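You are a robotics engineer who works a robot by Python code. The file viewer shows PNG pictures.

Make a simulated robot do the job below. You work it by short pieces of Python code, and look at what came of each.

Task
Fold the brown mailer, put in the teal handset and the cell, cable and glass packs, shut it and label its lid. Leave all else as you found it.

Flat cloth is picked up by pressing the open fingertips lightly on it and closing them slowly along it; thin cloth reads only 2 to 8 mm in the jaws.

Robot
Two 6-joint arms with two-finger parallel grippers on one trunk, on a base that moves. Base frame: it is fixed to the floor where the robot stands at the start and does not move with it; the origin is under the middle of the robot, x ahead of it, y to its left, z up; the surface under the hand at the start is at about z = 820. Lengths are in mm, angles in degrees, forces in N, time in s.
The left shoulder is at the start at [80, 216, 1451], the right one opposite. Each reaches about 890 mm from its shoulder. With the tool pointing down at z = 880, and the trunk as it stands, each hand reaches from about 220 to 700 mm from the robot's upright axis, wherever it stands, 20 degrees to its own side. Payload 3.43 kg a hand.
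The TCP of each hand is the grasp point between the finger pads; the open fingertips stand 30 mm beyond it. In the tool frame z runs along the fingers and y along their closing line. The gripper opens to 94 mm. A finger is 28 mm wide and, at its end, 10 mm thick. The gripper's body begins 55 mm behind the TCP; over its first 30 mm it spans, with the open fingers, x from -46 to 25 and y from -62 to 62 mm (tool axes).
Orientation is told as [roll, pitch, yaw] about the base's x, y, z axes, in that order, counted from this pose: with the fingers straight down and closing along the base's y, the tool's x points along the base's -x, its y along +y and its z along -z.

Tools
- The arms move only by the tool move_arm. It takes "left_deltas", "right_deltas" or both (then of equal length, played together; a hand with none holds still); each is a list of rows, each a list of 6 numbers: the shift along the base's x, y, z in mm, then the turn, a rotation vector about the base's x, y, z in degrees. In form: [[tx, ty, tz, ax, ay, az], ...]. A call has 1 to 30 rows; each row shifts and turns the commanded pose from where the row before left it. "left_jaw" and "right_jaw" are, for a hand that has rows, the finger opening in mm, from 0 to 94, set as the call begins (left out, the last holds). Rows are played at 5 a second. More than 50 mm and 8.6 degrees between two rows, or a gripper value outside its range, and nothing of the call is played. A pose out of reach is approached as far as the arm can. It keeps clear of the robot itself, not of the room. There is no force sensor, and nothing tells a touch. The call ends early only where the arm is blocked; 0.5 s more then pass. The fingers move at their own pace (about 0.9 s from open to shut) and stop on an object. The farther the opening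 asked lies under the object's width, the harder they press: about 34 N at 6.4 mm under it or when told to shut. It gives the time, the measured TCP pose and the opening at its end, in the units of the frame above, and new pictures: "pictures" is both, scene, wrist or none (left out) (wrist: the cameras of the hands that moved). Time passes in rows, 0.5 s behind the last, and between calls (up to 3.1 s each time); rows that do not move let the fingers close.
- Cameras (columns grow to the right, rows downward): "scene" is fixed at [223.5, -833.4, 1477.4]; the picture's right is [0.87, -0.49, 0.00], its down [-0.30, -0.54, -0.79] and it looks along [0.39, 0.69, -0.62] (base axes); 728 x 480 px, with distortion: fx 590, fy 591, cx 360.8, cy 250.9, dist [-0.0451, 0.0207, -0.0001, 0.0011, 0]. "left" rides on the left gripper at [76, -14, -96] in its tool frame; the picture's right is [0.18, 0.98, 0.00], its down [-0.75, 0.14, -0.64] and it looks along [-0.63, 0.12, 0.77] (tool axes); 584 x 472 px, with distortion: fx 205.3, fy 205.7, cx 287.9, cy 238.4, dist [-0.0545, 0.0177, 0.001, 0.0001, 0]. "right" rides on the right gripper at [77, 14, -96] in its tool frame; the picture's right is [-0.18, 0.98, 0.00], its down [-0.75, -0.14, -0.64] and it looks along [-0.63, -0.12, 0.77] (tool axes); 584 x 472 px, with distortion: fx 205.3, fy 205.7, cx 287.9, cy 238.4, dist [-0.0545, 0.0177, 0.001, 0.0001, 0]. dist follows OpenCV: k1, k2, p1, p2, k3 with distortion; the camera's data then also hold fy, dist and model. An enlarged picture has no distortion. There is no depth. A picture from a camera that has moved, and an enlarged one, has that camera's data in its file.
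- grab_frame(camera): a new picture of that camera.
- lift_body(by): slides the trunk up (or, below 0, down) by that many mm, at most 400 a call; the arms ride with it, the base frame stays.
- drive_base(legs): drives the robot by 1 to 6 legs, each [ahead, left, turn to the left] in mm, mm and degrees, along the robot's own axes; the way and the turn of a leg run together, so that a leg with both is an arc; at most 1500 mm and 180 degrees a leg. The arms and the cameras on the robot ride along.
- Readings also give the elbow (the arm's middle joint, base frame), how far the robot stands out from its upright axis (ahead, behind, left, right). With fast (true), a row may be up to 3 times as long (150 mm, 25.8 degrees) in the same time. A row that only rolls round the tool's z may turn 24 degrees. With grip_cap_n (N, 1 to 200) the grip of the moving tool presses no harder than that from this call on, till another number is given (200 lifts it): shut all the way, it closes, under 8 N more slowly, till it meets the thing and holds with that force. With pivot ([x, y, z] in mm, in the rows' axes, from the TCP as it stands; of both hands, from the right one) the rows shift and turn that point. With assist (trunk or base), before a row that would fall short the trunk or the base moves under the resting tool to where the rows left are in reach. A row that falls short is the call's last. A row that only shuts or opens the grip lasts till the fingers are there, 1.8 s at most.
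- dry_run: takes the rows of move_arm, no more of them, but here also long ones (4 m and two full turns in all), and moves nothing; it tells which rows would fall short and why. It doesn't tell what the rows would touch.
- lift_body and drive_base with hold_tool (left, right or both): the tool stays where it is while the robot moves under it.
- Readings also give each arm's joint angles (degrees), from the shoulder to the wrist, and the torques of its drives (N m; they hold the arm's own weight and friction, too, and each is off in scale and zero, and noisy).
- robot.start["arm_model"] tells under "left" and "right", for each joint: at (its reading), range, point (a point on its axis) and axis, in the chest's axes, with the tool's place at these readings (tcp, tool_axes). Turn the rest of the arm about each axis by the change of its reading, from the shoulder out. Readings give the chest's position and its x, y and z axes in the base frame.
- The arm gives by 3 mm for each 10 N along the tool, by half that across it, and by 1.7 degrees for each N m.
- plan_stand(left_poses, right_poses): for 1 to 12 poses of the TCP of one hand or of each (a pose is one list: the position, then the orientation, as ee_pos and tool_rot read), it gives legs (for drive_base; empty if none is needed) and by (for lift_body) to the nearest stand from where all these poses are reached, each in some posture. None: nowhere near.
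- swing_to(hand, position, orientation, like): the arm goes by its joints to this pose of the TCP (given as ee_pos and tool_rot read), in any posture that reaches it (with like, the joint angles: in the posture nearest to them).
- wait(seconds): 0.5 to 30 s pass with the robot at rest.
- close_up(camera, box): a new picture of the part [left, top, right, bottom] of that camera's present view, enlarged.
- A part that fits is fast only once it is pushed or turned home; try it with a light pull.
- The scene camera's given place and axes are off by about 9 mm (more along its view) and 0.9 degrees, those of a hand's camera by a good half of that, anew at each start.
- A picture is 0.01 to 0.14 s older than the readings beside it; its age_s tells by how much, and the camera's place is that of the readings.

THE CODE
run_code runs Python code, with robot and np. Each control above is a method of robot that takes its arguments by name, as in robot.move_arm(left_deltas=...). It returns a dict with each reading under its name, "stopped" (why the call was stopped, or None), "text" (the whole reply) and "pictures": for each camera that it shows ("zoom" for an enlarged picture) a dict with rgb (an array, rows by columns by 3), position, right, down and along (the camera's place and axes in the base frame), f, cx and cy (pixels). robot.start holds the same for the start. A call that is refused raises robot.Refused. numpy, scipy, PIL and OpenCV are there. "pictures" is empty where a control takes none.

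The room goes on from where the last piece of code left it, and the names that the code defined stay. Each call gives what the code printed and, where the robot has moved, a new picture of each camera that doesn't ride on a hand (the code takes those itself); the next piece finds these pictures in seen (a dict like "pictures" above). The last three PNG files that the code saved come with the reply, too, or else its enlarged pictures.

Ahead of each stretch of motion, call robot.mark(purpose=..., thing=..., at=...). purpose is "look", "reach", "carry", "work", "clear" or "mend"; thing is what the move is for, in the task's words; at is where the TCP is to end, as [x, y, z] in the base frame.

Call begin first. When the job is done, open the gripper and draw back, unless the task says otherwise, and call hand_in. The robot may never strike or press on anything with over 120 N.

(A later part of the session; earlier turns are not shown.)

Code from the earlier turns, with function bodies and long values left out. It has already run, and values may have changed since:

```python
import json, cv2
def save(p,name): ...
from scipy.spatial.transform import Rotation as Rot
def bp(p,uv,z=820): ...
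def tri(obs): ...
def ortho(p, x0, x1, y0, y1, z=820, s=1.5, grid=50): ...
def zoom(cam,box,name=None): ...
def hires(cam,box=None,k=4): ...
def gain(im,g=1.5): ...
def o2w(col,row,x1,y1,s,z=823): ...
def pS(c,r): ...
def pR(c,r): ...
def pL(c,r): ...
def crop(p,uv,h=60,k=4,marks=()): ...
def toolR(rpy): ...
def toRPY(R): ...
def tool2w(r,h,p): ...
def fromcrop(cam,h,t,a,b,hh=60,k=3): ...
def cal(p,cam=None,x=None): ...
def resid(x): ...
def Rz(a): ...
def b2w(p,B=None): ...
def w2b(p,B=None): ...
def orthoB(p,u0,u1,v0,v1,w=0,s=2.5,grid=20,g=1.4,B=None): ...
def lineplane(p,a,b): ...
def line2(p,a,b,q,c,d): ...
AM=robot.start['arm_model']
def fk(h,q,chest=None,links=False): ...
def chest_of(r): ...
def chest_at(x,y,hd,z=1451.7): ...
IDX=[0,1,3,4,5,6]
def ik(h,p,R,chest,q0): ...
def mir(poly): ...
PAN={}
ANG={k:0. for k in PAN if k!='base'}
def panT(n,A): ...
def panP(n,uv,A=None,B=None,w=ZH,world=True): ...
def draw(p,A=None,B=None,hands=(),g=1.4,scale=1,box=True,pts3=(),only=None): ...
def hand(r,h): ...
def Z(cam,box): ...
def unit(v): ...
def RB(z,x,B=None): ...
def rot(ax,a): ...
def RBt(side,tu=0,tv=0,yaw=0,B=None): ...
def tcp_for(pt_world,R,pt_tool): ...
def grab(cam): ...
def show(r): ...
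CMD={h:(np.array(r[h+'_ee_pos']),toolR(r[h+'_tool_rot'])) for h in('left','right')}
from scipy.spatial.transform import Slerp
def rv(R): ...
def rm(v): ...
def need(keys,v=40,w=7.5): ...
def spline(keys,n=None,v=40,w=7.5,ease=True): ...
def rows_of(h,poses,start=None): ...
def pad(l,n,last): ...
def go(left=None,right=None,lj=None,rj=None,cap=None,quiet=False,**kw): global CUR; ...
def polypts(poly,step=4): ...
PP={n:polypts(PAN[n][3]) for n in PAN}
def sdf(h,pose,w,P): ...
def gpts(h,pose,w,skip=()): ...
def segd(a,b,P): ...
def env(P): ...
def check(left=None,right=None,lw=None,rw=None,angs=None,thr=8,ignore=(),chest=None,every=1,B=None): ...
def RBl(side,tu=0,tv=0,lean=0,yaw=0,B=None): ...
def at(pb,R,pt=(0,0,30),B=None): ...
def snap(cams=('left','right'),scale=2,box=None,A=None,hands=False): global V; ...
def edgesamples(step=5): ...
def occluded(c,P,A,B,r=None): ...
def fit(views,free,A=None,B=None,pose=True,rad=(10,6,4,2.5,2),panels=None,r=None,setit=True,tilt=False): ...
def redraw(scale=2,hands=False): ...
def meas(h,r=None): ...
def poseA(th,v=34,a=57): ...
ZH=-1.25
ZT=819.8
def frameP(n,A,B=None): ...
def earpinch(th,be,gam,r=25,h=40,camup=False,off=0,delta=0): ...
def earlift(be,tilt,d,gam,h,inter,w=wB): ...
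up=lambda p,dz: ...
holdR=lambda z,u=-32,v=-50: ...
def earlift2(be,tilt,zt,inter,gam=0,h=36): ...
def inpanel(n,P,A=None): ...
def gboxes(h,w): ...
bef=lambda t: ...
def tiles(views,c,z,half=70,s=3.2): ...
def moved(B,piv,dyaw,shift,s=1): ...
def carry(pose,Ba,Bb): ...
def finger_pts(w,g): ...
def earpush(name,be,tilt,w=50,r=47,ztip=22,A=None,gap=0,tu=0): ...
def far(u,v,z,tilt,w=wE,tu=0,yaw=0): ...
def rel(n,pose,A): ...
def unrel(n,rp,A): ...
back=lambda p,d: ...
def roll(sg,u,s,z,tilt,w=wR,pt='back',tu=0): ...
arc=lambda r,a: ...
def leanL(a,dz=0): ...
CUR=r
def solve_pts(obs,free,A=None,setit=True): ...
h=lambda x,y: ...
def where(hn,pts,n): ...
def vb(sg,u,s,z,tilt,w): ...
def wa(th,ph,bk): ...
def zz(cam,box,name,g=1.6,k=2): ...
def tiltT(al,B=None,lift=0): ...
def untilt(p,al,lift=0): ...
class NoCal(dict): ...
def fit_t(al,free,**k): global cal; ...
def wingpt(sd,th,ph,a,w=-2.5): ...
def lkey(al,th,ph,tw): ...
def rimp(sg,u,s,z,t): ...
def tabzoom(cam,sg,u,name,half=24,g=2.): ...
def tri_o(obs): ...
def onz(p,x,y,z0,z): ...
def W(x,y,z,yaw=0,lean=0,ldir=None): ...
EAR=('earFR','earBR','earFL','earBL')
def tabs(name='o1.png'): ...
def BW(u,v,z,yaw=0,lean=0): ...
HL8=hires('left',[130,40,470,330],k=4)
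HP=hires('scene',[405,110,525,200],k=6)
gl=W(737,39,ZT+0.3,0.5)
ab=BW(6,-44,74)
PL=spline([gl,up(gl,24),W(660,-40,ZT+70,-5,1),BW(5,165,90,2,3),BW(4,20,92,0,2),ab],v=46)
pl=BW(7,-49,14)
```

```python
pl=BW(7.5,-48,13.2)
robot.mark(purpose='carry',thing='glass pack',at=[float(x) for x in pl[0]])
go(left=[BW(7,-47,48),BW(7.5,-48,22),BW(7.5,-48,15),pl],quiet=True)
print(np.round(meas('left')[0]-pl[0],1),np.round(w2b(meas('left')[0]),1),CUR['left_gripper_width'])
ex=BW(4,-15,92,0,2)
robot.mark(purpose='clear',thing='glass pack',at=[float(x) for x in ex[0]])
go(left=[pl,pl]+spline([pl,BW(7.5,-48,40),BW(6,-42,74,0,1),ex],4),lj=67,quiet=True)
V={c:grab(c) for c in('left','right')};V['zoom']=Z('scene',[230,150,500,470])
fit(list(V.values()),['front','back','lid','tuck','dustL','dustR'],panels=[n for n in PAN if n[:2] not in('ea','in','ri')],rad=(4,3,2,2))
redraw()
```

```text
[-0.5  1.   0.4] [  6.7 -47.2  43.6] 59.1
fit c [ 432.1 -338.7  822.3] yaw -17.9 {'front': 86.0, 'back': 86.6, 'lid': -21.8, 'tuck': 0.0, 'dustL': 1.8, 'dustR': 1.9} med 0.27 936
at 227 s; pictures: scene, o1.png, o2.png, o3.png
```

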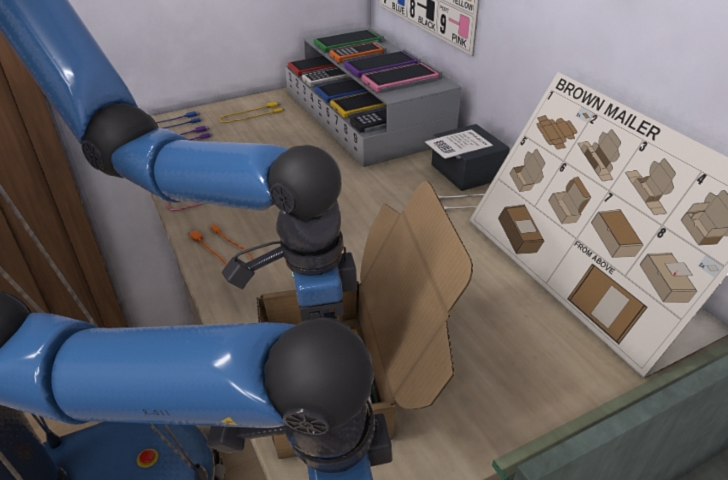

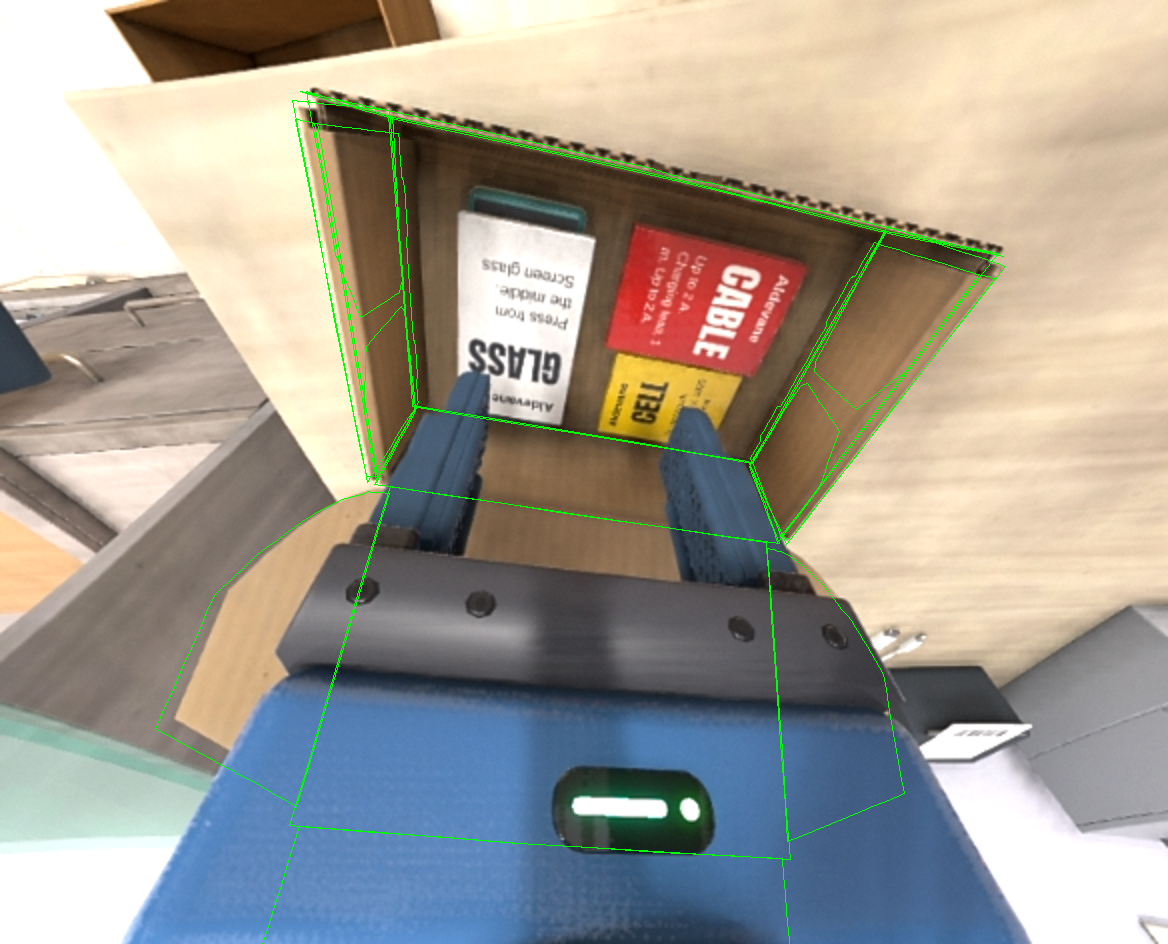

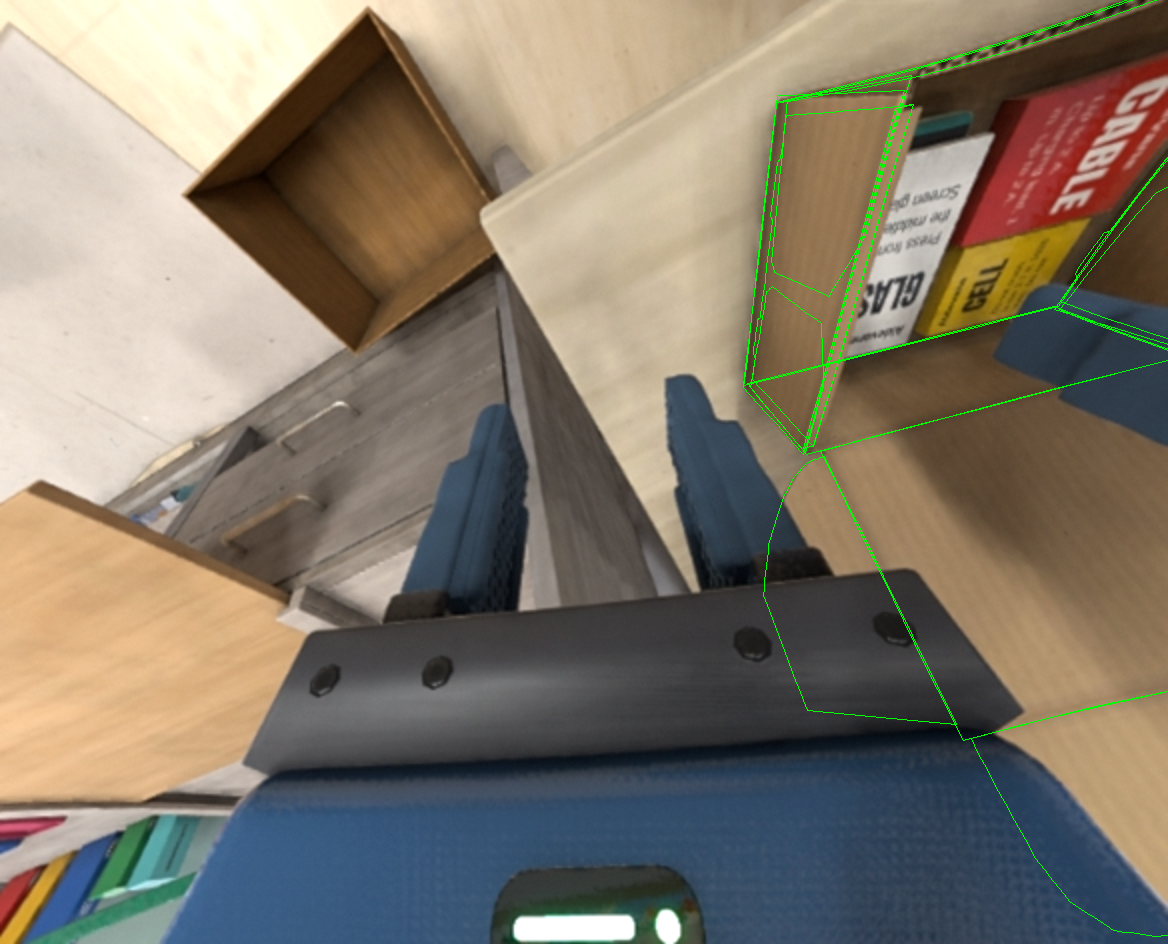

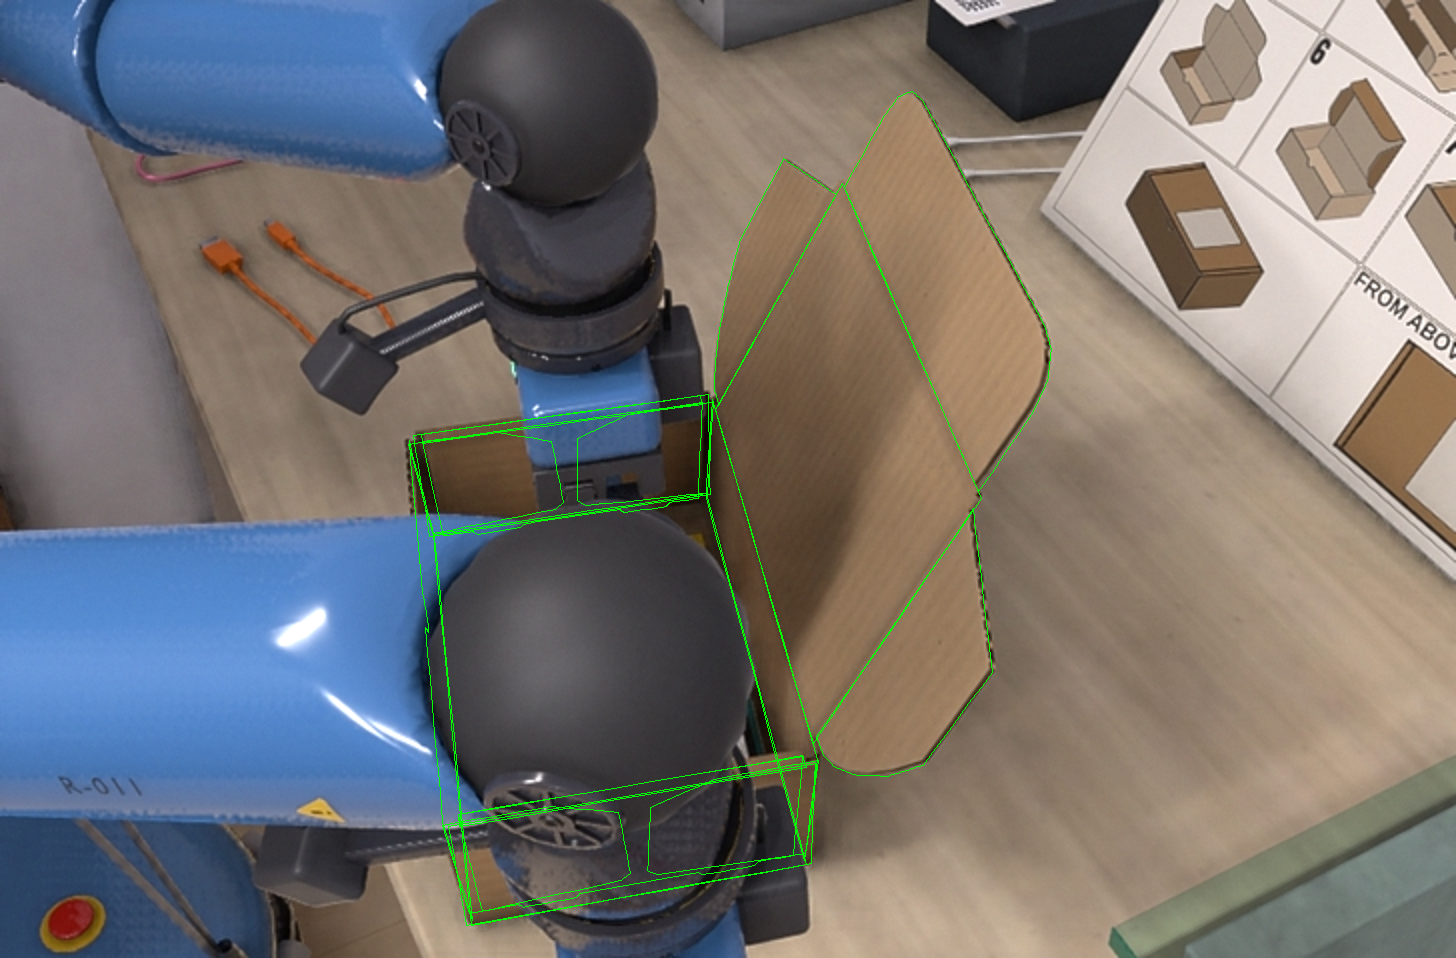

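```python
print(ZH,EAR)
V={'zoom':Z('scene',[200,130,560,400]) if False else None}
```

```text
-1.25 ('earFR', 'earBR', 'earFL', 'earBL')
at 227 s; pictures: none, as the robot has not moved
```

```python
S0=grab('scene');L0=grab('left');R0_=grab('right')
save(draw(cal(S0),scale=2,g=1.3,hands=[hand(CUR,h_) for h_ in('left','right')]),'o1.png')
save(draw(cal(L0),scale=2,g=1.1),'o2.png')
save(draw(cal(R0_),scale=2,g=1.1),'o3.png')
show(CUR)
```

```text
t 226.6 stopped None
  left [ 428.6 -352.4  944.1] [-1.4, -1.3, -18.3] w 67.1 B [  0.9 -14.1 121.8] err [-2.4  0.9 -0.2] rot 0.2 
     q [-29.2, 31.1, 0.0, 73.4, 0.1, -102.6, 45.2] tq [0.09, 16.32, 1.23, 5.37, -0.37, 0.11, 0.17]
  right [ 355.1 -556.3  950.4] [9.6, -4.6, -18.7] w 50.2 B [  -6.5 -230.7  128.1] err [ 1.5 -1.1 -1.3] rot 0.6 
     q [8.8, 29.4, 0.0, 76.7, 10.9, -105.6, -21.8] tq [-0.38, 17.98, -0.23, 6.65, 0.28, 0.16, 0.17]
  chest [0.3, -0.3, 1397.2] [-1.5, -1.2, -34.4]
at 227 s; pictures: o1.png, o2.png, o3.png
```

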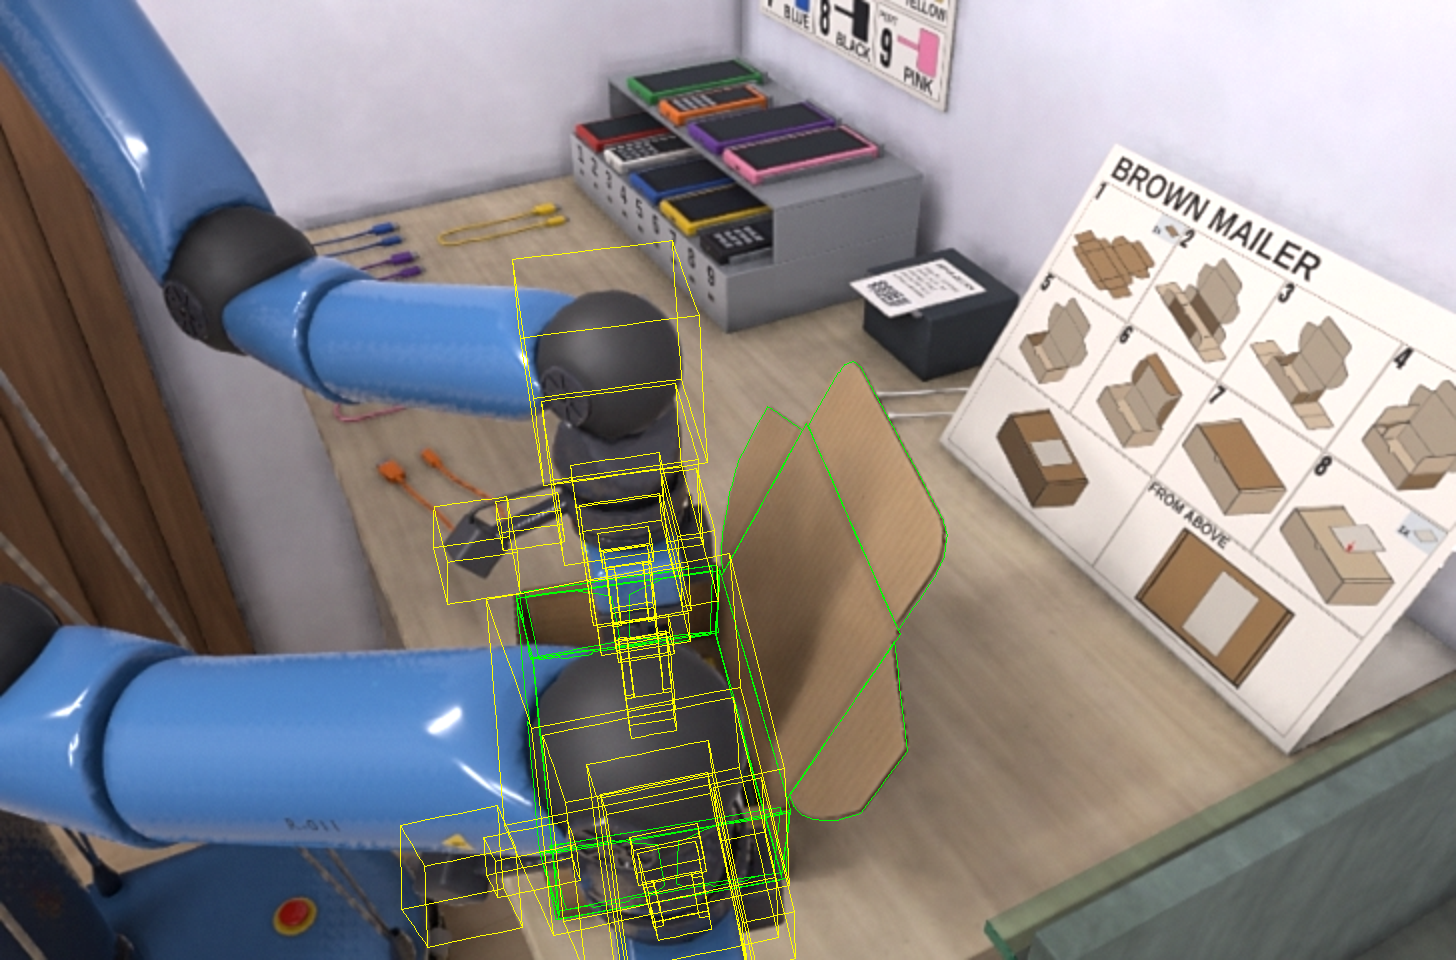

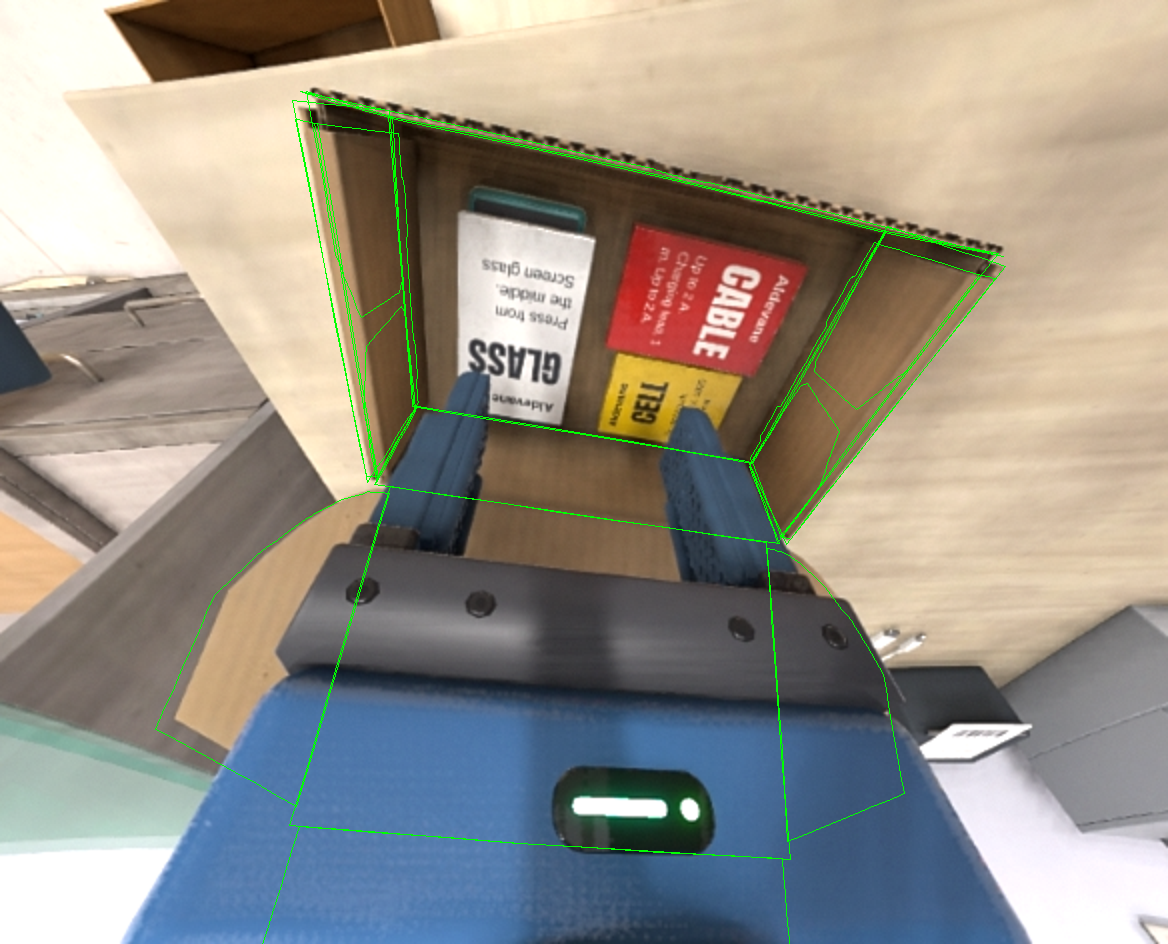

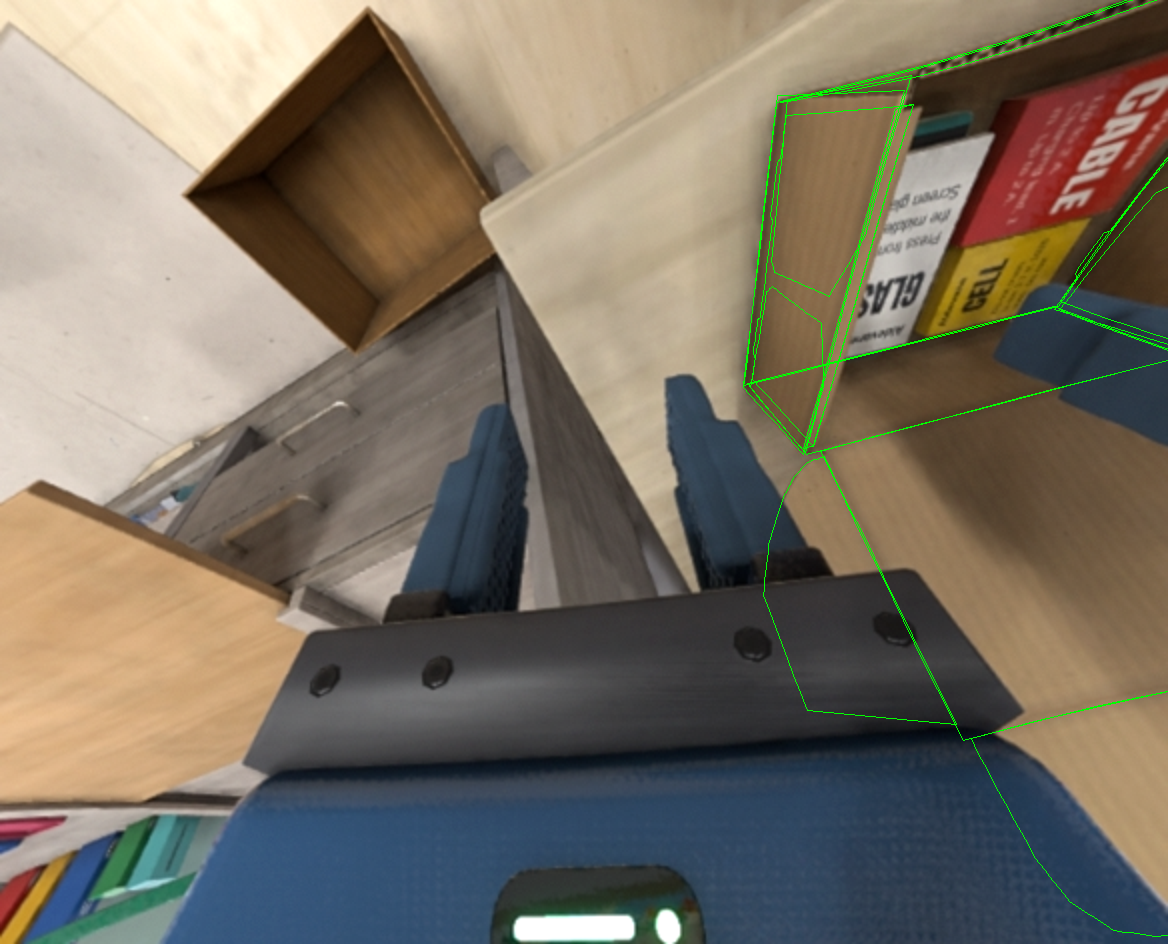

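```python
p1=zz('scene',[490,130,620,250],'o1.png',g=1.1,k=2)
p2=zz('scene',[560,190,728,350],'o2.png',g=1.1,k=2)
p3=zz('scene',[410,110,520,200],'o3.png',g=1.2,k=2)
```

```text
at 227 s; pictures: o1.png, o2.png, o3.png
```

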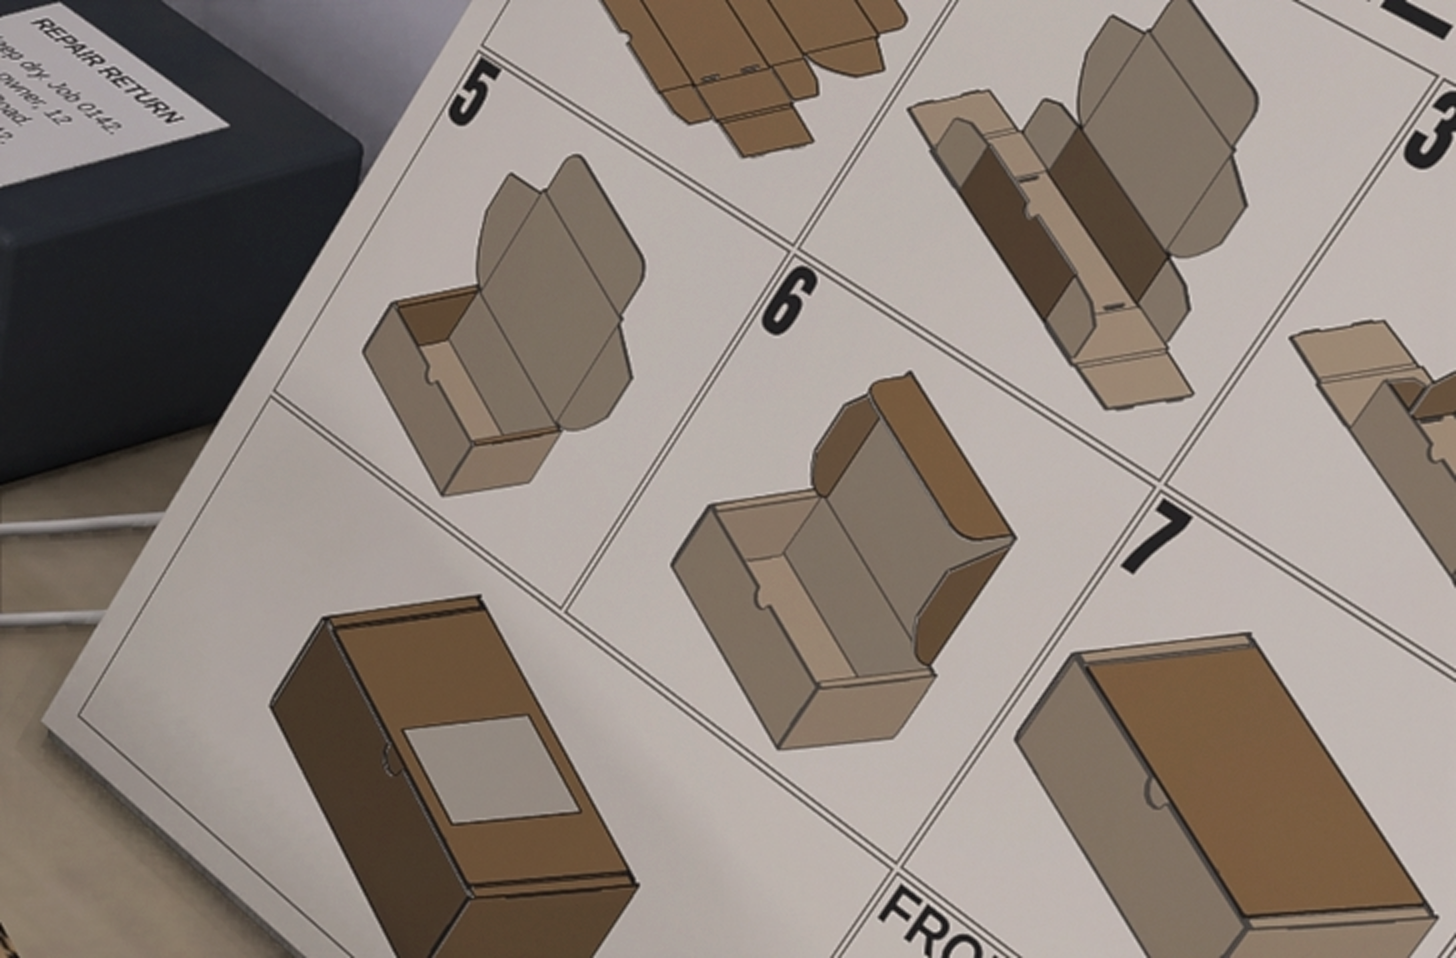

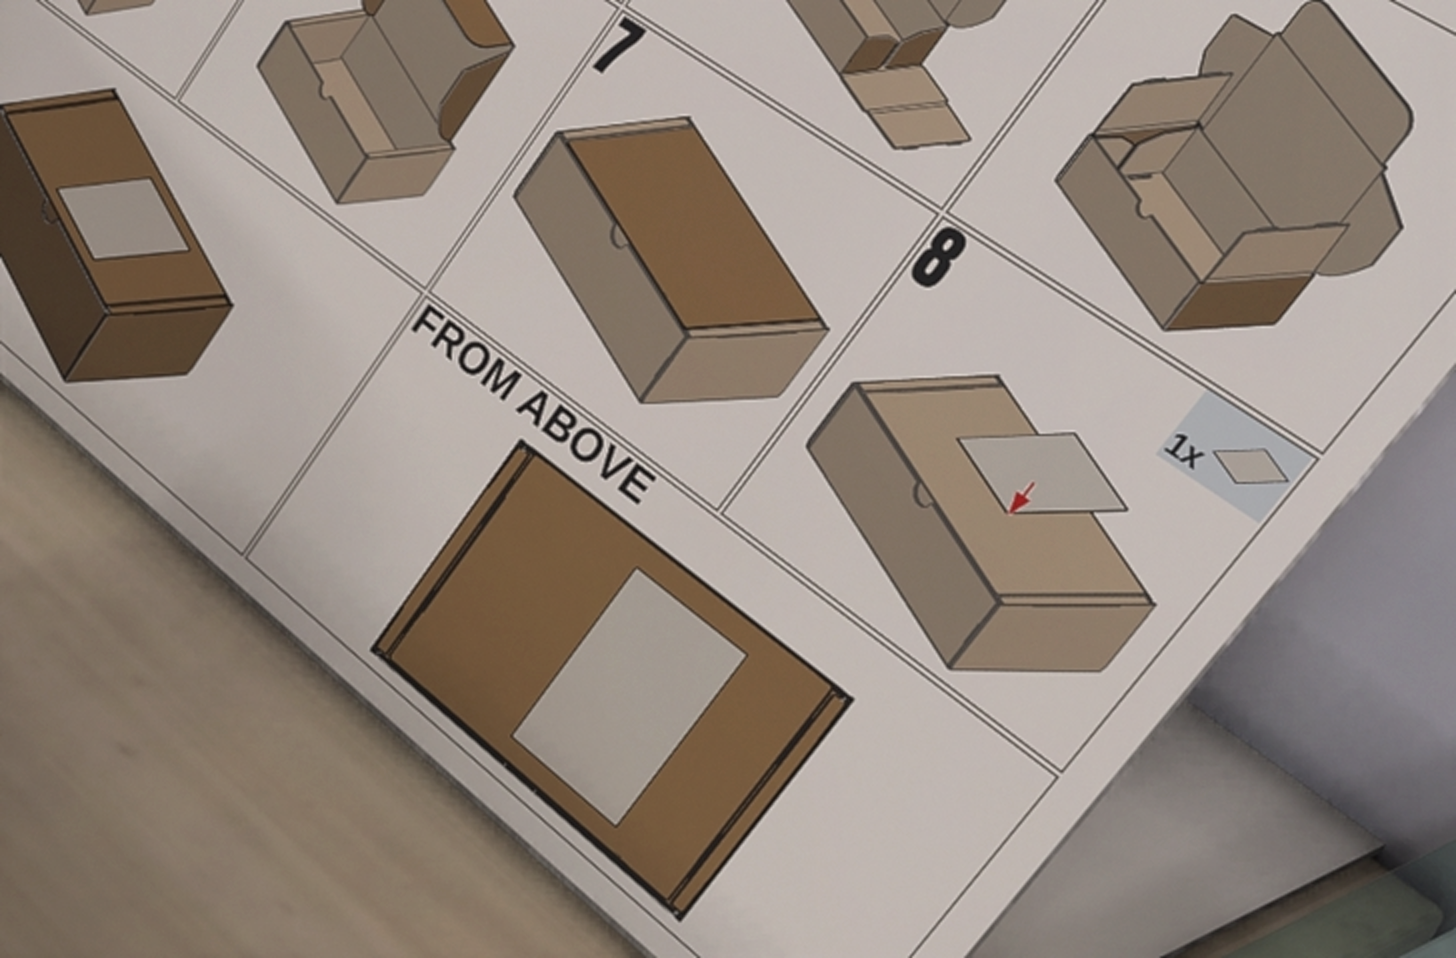

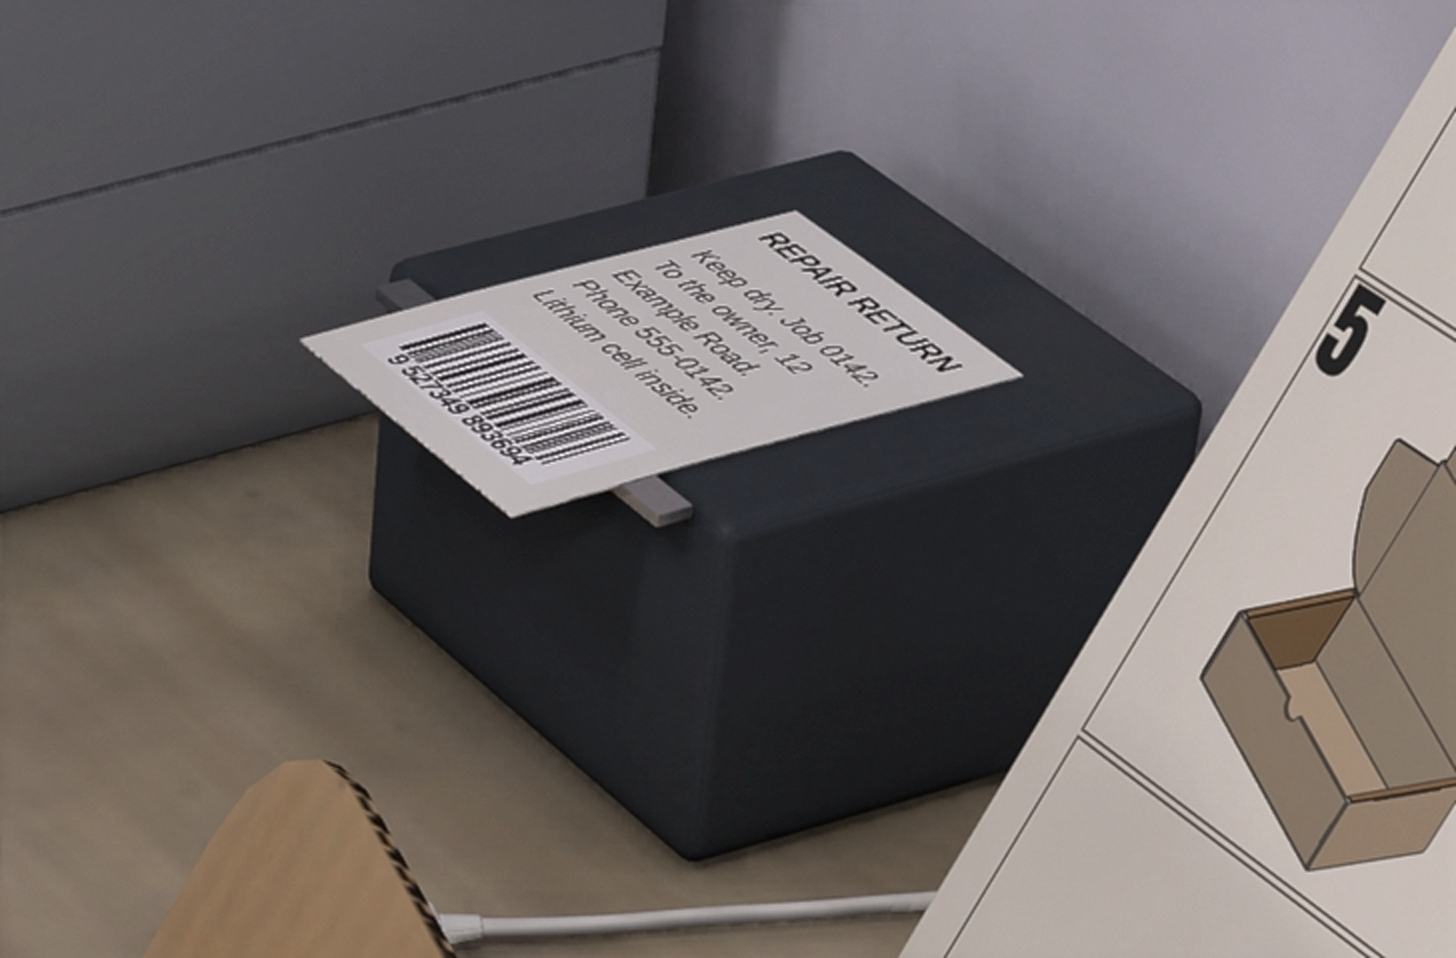

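```python
def AE(E,g=None,tuck=None,A=None):
    A=dict(ANG if A is None else A);A['lid']=180-E-A['back']
    if g is not None: A['dustL']=A['dustR']=g
    if tuck is not None: A['tuck']=tuck
    return A
def FG(sg,A,r=102.5,d=41,psi=10,off=0,B=None):
    n='dustL' if sg>0 else 'dustR';F=frameP(n,A,B);rh=F[:,0];dh=sg*F[:,1]
    c,s=np.cos(np.radians(psi)),np.sin(np.radians(psi))
    z=-(c*rh+s*dh);x=-s*rh+c*dh;R=np.c_[x,np.cross(z,x),z]
    p=panP(n,[139.5+r,sg*(102+d)],A,B)+F[:,2]*off
    return (tcp_for(p,R,(0,0,30)),R)
seq=[(115,2),(100,2),(95,20),(88,45),(80,70),(72,88),(60,95),(48,96),(37,96)]
As=[AE(E,g) for E,g in seq]
Lp=[FG(1,a) for a in As];Rp=[FG(-1,a) for a in As]
for z in (1397,1440,1490):
    print(z);check(Lp,Rp,2.5,2.5,angs=As,ignore=EAR+('dustL','dustR'),chest=chest_at(-0.7,-0.3,-34.4,z),thr=10)
print([np.array(AM[h_]['range'])[IDX].tolist() for h_ in ('left','right')])
```

```text
1397
 0 |L J[  -1   51   44   19 -115  -63] SHORT 5 |R J[ -5  69  12   5 -97 -97] SHORT 50
 1 |L J[  -4   34   80   15 -115  -60] SHORT 17 |R J[  -4   58   36    8 -105  -99]
 2 |L J[  -7   27   94   11 -115  -41] SHORT 12 |R J[  -3   44   64    9 -111  -80]
 3 |L J[ -13   20  105    2 -114  -15] |R J[  -3   31   86   10 -110  -55]
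 4 |L J[ -21   13  112   -9 -107   13] |R J[  -5   20  101    7 -103  -29]
 5 |L J[ -28    9  113  -19 -100   36] |R J[ -7  11 110   5 -93 -10]
 6 |L J[-36   2 113 -31 -89  51] tuck:bk 7.9 |R J[ -7   0 115   5 -76  -3] tuck:bk 7.8
 7 |L J[-43  -4 110 -44 -78  64] tuck:bk 7.4 |R J[ -6  -9 115   9 -54  -6] tuck:bk 7.2
 8 |L J[-48  -7 102 -59 -71  79] tuck:bk 7.4 |R J[ -5 -15 109  17 -33 -14] tuck:bk 7.2
1440
 0 |L J[  -1   51   38   18 -108  -65] |R J[ -5  65  13   5 -92 -97] SHORT 59
 1 |L J[  -4   33   75   14 -113  -62] |R J[  -4   62   20    8  -93 -100]
 2 |L J[  -7   25   89   10 -112  -42] |R J[  -3   43   58    9 -105  -81]
 3 |L J[ -13   17  101    2 -107  -15] |R J[  -3   29   82    9 -104  -56]
 4 |L J[ -21   11  107   -9 -100   14] |R J[ -5  18  97   7 -96 -30]
 5 |L J[-28   6 108 -19 -93  38] |R J[ -7   9 105   5 -86 -11]
 6 |L J[-36   0 107 -32 -82  55] tuck:bk 7.9 |R J[ -7  -1 109   5 -68  -4] tuck:bk 7.8
 7 |L J[-43  -5 103 -46 -73  70] tuck:bk 7.4 |R J[ -6 -10 107  10 -47  -7] tuck:bk 7.2
 8 |L J[-48  -6  94 -62 -67  86] tuck:bk 7.4 |R J[ -5 -14 101  22 -26 -19] tuck:bk 7.2
1490
 0 |L J[ -1  59  13  17 -91 -71] SHORT 2 |R J[ -5  62  12   5 -86 -97] SHORT 71
 1 |L J[  -4   32   68   13 -105  -64] |R J[  -4   61   12    8  -83 -101] SHORT 12
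 2 |L J[  -7   23   83   10 -104  -44] |R J[ -3  65   2   9 -76 -87] SHORT 23
 3 |L J[-13  15  95   2 -98 -15] |R J[ -3  64   2  11 -73 -64] SHORT 71
 4 |L J[-21   8 101  -9 -91  16] |R J[ -4  61   2  11 -68 -39] SHORT 115
 5 |L J[-28   5 101 -19 -85  41] |R J[ -5  59   2  10 -62 -20] SHORT 146
 6 |L J[-36  -1  99 -32 -75  60] tuck:bk 7.9 |R J[  3  51   2  41 -49 -49] SHORT 176 tuck:bk 7.8
 7 |L J[-43  -4  93 -48 -66  77] tuck:bk 7.4 |R J[   2   27    2  148  -53 -156] SHORT 155 tuck:bk 7.2
 8 |L J[-48  -4  83 -65 -63  95] tuck:bk 7.4 |R J[  -1   24    2  160  -61 -165] SHORT 117 tuck:bk 7.2
[[[-107.0, 107.0], [-66.0, 124.0], [2.0, 147.0], [-164.0, 164.0], [-115.0, 115.0], [-172.0, 172.0]], [[-107.0, 107.0], [-66.0, 124.0], [2.0, 147.0], [-164.0, 164.0], [-115.0, 115.0], [-172.0, 172.0]]]
at 227 s; pictures: none, as the robot has not moved
```

```python
GL=lambda A,**k:FG(1,A,**{**dict(r=100,d=43,psi=25),**k})
GR=lambda A,**k:FG(-1,A,**{**dict(r=102.5,d=41,psi=11),**k})
seq=[(115,2),(95,2),(92,25),(88,50),(84,72),(80,88),(70,96),(58,96),(48,94),(38,90)]
As=[AE(E,g) for E,g in seq]
Lp=[GL(a) for a in As];Rp=[GR(a) for a in As];Rp[0]=Rp[1]
for z in (1397,1420):
    print(z);check(Lp,Rp,2.5,2.5,angs=As,ignore=EAR+('dustL','dustR'),chest=chest_at(-0.7,-0.3,-34.4,z),thr=10)
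for t in (30,45,55,60,65,70):
    a=AE(38,90,t);print(t,sdf('left',Lp[-1],2.5,panP('tuck',PP['tuck'],a)))
print(np.round(Lp[-1][0]),np.round(back(Lp[-1],205)[0]),np.round(back(Rp[-1],205)[0]))
print(CUR['text'])
```

```text
1397
 0 |L J[   4   43   57   33 -114  -60] |R J[  -3   50   53   10 -109  -99]
 1 |L J[   1   26   91   27 -112  -60] |R J[  -3   50   53   10 -109  -99]
 2 |L J[  -3   17  106   19 -106  -37] |R J[  -2   39   72   11 -111  -75]
 3 |L J[-12  10 116   4 -99 -10] |R J[  -3   30   88   10 -109  -49]
 4 |L J[-22   7 117 -12 -95  16] |R J[  -6   23   98    7 -106  -26]
 5 |L J[-30   7 114 -24 -94  37] |R J[  -8   18  104    3 -101   -9]
 6 |L J[-37   2 112 -36 -87  53] |R J[ -9   9 112   3 -90  -1] tuck:bk 8.9
 7 |L J[-43  -3 108 -50 -77  66] |R J[ -7  -2 116   5 -71  -3] tuck:bk 8.9
 8 |L J[-48  -7 102 -63 -70  78] |R J[ -6  -9 114  10 -53  -9]
 9 |L J[-50  -8  94 -78 -66  89] |R J[ -3 -14 109  21 -34 -24]
1420
 0 |L J[   4   43   53   32 -111  -62] |R J[  -3   49   49   10 -105  -99]
 1 |L J[   1   25   89   27 -109  -62] |R J[  -3   49   49   10 -105  -99]
 2 |L J[  -3   15  104   19 -102  -38] |R J[  -2   38   70   11 -108  -76]
 3 |L J[-12   8 113   4 -95 -10] |R J[  -3   29   86   10 -106  -50]
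 4 |L J[-22   5 114 -12 -91  17] |R J[  -6   22   96    7 -102  -27]
 5 |L J[-30   5 111 -24 -90  38] |R J[ -8  17 102   3 -98  -9]
 6 |L J[-37   1 109 -37 -84  55] |R J[ -9   7 109   3 -86  -1] tuck:bk 8.9
 7 |L J[-43  -4 105 -51 -74  69] |R J[ -7  -3 112   6 -67  -3] tuck:bk 8.9
 8 |L J[-48  -7  98 -64 -69  82] |R J[ -6 -10 111  11 -49 -10]
 9 |L J[-50  -8  89 -80 -65  94] |R J[ -3 -14 105  24 -31 -27]
30 (np.float64(8.348464987851207), 'bk')
45 (np.float64(10.907341152409238), 'bk')
55 (np.float64(9.105867136278922), 'knu')
60 (np.float64(5.848456552700287), 'knu')
65 (np.float64(2.815601835479171), 'fin')
70 (np.float64(-0.6926858187117926), 'fin')
[ 407. -224.  924.] [ 217. -163.  970.] [ 172. -362. 1027.]
t: 226.6
left_ee_pos: [428.6, -352.4, 944.1]
left_tool_rot: [-1.4, -1.3, -18.3]
left_gripper_width: 67.1
left_joint angles: [-29.2, 31.1, 0.0, 73.4, 0.1, -102.6, 45.2]
left_joint torques: [0.09, 16.32, 1.23, 5.37, -0.37, 0.11, 0.17]
left_elbow: [283.6, -62.3, 1106.8]
right_ee_pos: [355.1, -556.3, 950.4]
right_tool_rot: [9.6, -4.6, -18.7]
right_gripper_width: 50.2
right_joint angles: [8.8, 29.4, 0.0, 76.7, 10.9, -105.6, -21.8]
right_joint torques: [-0.38, 17.98, -0.23, 6.65, 0.28, 0.16, 0.17]
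right_elbow: [97.4, -366.1, 1096.0]
left joints allow a turn about the tool's z of: [210.0, -120.0]
trunk travel left (down, up): [-729.0, 111.0]
robot x, y, heading: [-1.5, -1.2, -34.4]
stands out: [653.0, 397.0, 365.0, 364.0]
chest position: [0.3, -0.3, 1397.2]
chest axes: [[0.8262, -0.5634, -0.0003], [0.5634, 0.8262, -0.0001], [0.0003, -0.0001, 1.0]]
at 227 s; pictures: none, as the robot has not moved
```

```python
A0=dict(ANG);E0=180-A0['back']-A0['lid'];print(E0)
def mixR(a,b,t): return Slerp([0,1],Rot.from_matrix([a,b]))(t).as_matrix()
def tipP(u,v,z,R): return (tcp_for(b2w([u,v,z]),R,(0,0,30)),R)
def tips(p): return np.round(w2b(p[0]+p[1][:,2]*30),1)
def approach(l0,r0):
    g=GL(A0)
    kl=[l0,tipP(25,75,160,mixR(l0[1],g[1],0.45)),tipP(95,155,205,mixR(l0[1],g[1],0.9)),back(g,34),g]
    hr=back(GR(AE(95)),45)
    kr=[r0,tipP(25,-200,185,mixR(r0[1],hr[1],0.55)),hr]
    l=spline(kl,v=35,w=8);r=spline(kr,n=len(l))
    return l,r
l,r_=approach(up(CMD['left'],20),up(CMD['right'],20))
print(len(l),[tips(p) for p in l[-5:]])
check(l,r_,[67,60,50,40,36],[50,45,36],chest=chest_at(-0.7,-0.3,-34.4,1417),thr=14,ignore=EAR)
```

```text
115.21178677711674
13 [array([ 69.9, 140.6, 199.4]), array([ 89.3, 152.8, 204.6]), array([120.6, 159.9, 195.7]), array([125.4, 152.8, 171.4]), array([116. , 145. , 158.4])]
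 0 |L J[ -27   29   78    2 -104   40] |R J[   9   30   77   12 -107  -26]
 1 |L J[ -24   26   84    5 -105   31] |R J[   9   31   77   12 -109  -32]
 2 |L J[ -21   24   88    9 -107   21] |R J[   8   32   77   13 -111  -39]
 3 |L J[ -17   23   91   13 -109   12] |R J[   8   34   76   13 -112  -45]
 4 |L J[ -13   23   92   17 -110    3] |R J[   7   36   75   13 -113  -52]
 5 |L J[ -10   24   92   21 -113   -6] |R J[   6   37   74   13 -114  -58]
 6 |L J[  -6   26   91   25 -115  -15] |R J[   5   39   72   13 -115  -65]
 7 |L J[  -2   27   89   29 -115  -25] SHORT 11 |R J[   4   41   70   13 -115  -71] SHORT 2
 8 |L J[   1   30   84   32 -115  -34] SHORT 19 |R J[   3   43   67   12 -115  -78] SHORT 2
 9 |L J[   4   35   76   34 -115  -44] SHORT 22 |R J[   2   45   64   12 -115  -84]
10 |L J[   5   43   59   33 -115  -57] SHORT 7 |R J[   0   47   60   11 -114  -90]
11 |L J[   5   45   51   32 -112  -63] |R J[  -1   50   55   10 -112  -96]
12 |L J[   4   43   53   32 -111  -62] |R J[  -2   52   53   10 -112  -99]
at 227 s; pictures: none, as the robot has not moved
```

```python
def approach(l0,r0,Er=92):
    g=GL(A0)
    kl=[l0,tipP(35,85,160,mixR(l0[1],g[1],0.45)),tipP(95,158,190,mixR(l0[1],g[1],0.85)),back(g,22),g]
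    hr=back(GR(AE(Er)),38)
    kr=[r0,tipP(25,-195,185,mixR(r0[1],hr[1],0.55)),hr]
    l=spline(kl,v=33,w=8);r=spline(kr,n=len(l))
    return l,r
for dz in (48,):
    l,r_=approach(up(CMD['left'],dz),up(CMD['right'],dz))
    print(len(l),[tips(p) for p in l[-6:]])
    check(l,r_,[67,60,50,40,40],[50,45,36],chest=chest_at(-0.7,-0.3,-34.4,1397+dz),thr=14,ignore=EAR)
    seq=[(115,2),(92,2),(90,25),(87,50),(84,72),(80,88),(70,96),(58,96),(48,94),(38,90)]
    As=[AE(E,g) for E,g in seq]
    Lp=[GL(a) for a in As];Rp=[GR(a) for a in As];Rp[0]=Rp[1]
    check(Lp,Rp,2.5,2.5,angs=As,ignore=EAR+('dustL','dustR'),chest=chest_at(-0.7,-0.3,-34.4,1397+dz),thr=8)
```

```text
13 [array([ 64.9, 132.7, 179.6]), array([ 79.4, 148.5, 186.6]), array([ 94.8, 157.9, 190. ]), array([115.6, 158.5, 185. ]), array([122.8, 151.1, 170.5]), array([116. , 145. , 158.4])]
 0 |L J[ -27   29   77    2 -103   40] |R J[   9   30   77   12 -106  -26]
 1 |L J[ -24   26   82    5 -104   30] |R J[   8   30   77   12 -107  -32]
 2 |L J[ -20   24   86    8 -104   21] |R J[   8   31   76   12 -108  -39]
 3 |L J[ -16   23   88   12 -105   11] |R J[   7   32   75   12 -109  -46]
 4 |L J[ -12   23   89   16 -106    1] |R J[   7   34   74   13 -110  -52]
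 5 |L J[  -9   23   88   20 -108   -8] |R J[   6   35   73   12 -110  -59]
 6 |L J[  -5   25   86   23 -110  -18] |R J[   5   36   72   12 -110  -65]
 7 |L J[  -1   27   83   26 -112  -27] |R J[   4   37   70   12 -111  -72]
 8 |L J[   2   30   78   29 -114  -37] dustL:tip 12.5 |R J[   3   39   68   12 -111  -78]
 9 |L J[   4   34   71   31 -114  -46] dustL:tip 7.6 |R J[   2   41   66   12 -110  -85]
10 |L J[   5   41   58   31 -112  -57] dustL:tip 12.1 |R J[   0   43   63   11 -109  -91]
11 |L J[   5   45   47   31 -108  -65] |R J[  -1   45   59   11 -108  -97]
12 |L J[   4   44   47   31 -106  -65] |R J[  -2   46   57   11 -108 -100]
 0 |L J[   4   43   48   31 -106  -65] |R J[  -2   45   53   10 -102 -100]
 1 |L J[   1   21   90   25 -104  -64] |R J[  -2   45   53   10 -102 -100]
 2 |L J[ -4  12 103  18 -97 -40] |R J[  -2   35   70   11 -104  -77]
 3 |L J[-12   6 111   3 -89 -11] |R J[  -3   27   85   10 -102  -51]
 4 |L J[-22   4 111 -12 -86  18] |R J[ -6  20  93   6 -98 -27]
 5 |L J[-30   4 108 -24 -86  40] |R J[ -8  15  99   3 -94 -10]
 6 |L J[-37   1 105 -37 -80  58] |R J[ -9   6 106   3 -81  -1]
 7 |L J[-43  -4 100 -52 -71  73] |R J[ -7  -4 109   6 -62  -4]
 8 |L J[-48  -6  93 -66 -67  86] |R J[ -6 -10 106  11 -44 -11]
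 9 |L J[-50  -6  83 -82 -65  99] |R J[ -3 -13 100  27 -27 -31]
at 227 s; pictures: none, as the robot has not moved
```

```python
sh=lambda P:[up(p,-48) for p in P]
rl=rows_of('left',sh(l[::2]+Lp[1:]));rr=rows_of('right',sh(r_[::2]+Rp[1:]))
d=robot.dry_run(left_deltas=rl,right_deltas=rr);print(d['text'])
```

```text
every row is in reach
at 227 s; pictures: scene
```

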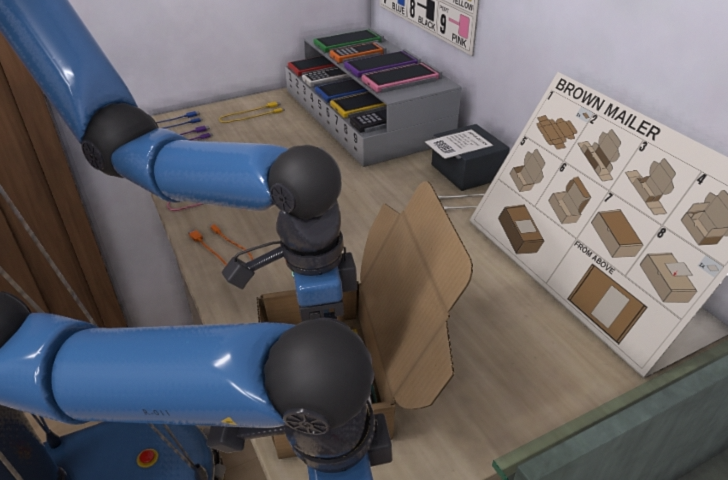

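```python
LBL0=Z('left',[440,320,540,400]);LBS0=Z('scene',[410,110,520,200])
robot.mark(purpose='reach',thing='dust flaps of the brown mailer',at=[float(x) for x in GL(A0)[0]])
z0=CUR['chest position'][2]
r=robot.lift_body(by=48);CUR=r;dz=r['chest position'][2]-z0;print('dz',dz)
for h_ in CMD: CMD[h_]=up(CMD[h_],dz)
show(r)
l,r_=approach(CMD['left'],CMD['right'])
go(l,r_,lj=40,rj=36,cap=200)
V={'zoom':Z('scene',[300,130,560,420]),'left':grab('left'),'right':grab('right')};redraw(hands=True)
```

```text
dz 47.299999999999955
t 227.8 stopped None
  left [ 429.5 -353.4  991.3] [-1.4, -1.3, -18.1] w 67.1 B [  2.  -14.8 169. ] err [-1.5 -0.1 -0.3] rot 0.1 
     q [-29.3, 31.2, 0.0, 73.2, 0.0, -102.5, 45.3] tq [0.27, 16.26, 1.21, 5.86, -0.28, 0.1, 0.12]
  right [ 356.1 -555.7  998.4] [9.6, -4.6, -18.7] w 50.2 B [  -5.7 -229.8  176.1] err [ 2.5 -0.5 -0.6] rot 0.6 
     q [8.8, 29.4, 0.0, 76.6, 10.9, -105.6, -21.8] tq [-0.37, 18.88, -0.1, 6.72, 0.35, 0.03, 0.18]
  chest [0.4, 0.6, 1444.5] [-1.5, -1.2, -34.4]
t 231.4 stopped None
  left [ 600.2 -228.2 1006.1] [-27.4, -21.6, -95.3] w 40.3 B [126.1 156.8 183.8] err [-1.3 -0.5  0.6] rot 0.3 
     q [3.7, 43.5, 0.0, 47.6, 30.9, -106.8, -65.0] tq [0.38, 17.9, 1.31, 5.3, 0.23, -0.13, 0.15]
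  right [ 459.7 -511.3 1057.2] [1.8, -10.9, 69.6] w 36.3 B [  79.3 -155.8  234.9] err [ 0.6 -0.  -1.5] rot 0.3 
     q [-1.5, 45.8, 0.0, 58.0, 10.8, -107.6, -99.7] tq [-0.31, 22.08, -0.43, 6.63, 0.34, -0.02, 0.17]
  chest [-0.1, 1.0, 1444.6] [-1.5, -1.2, -34.4]
at 231 s; pictures: scene, o1.png, o2.png, o3.png
```

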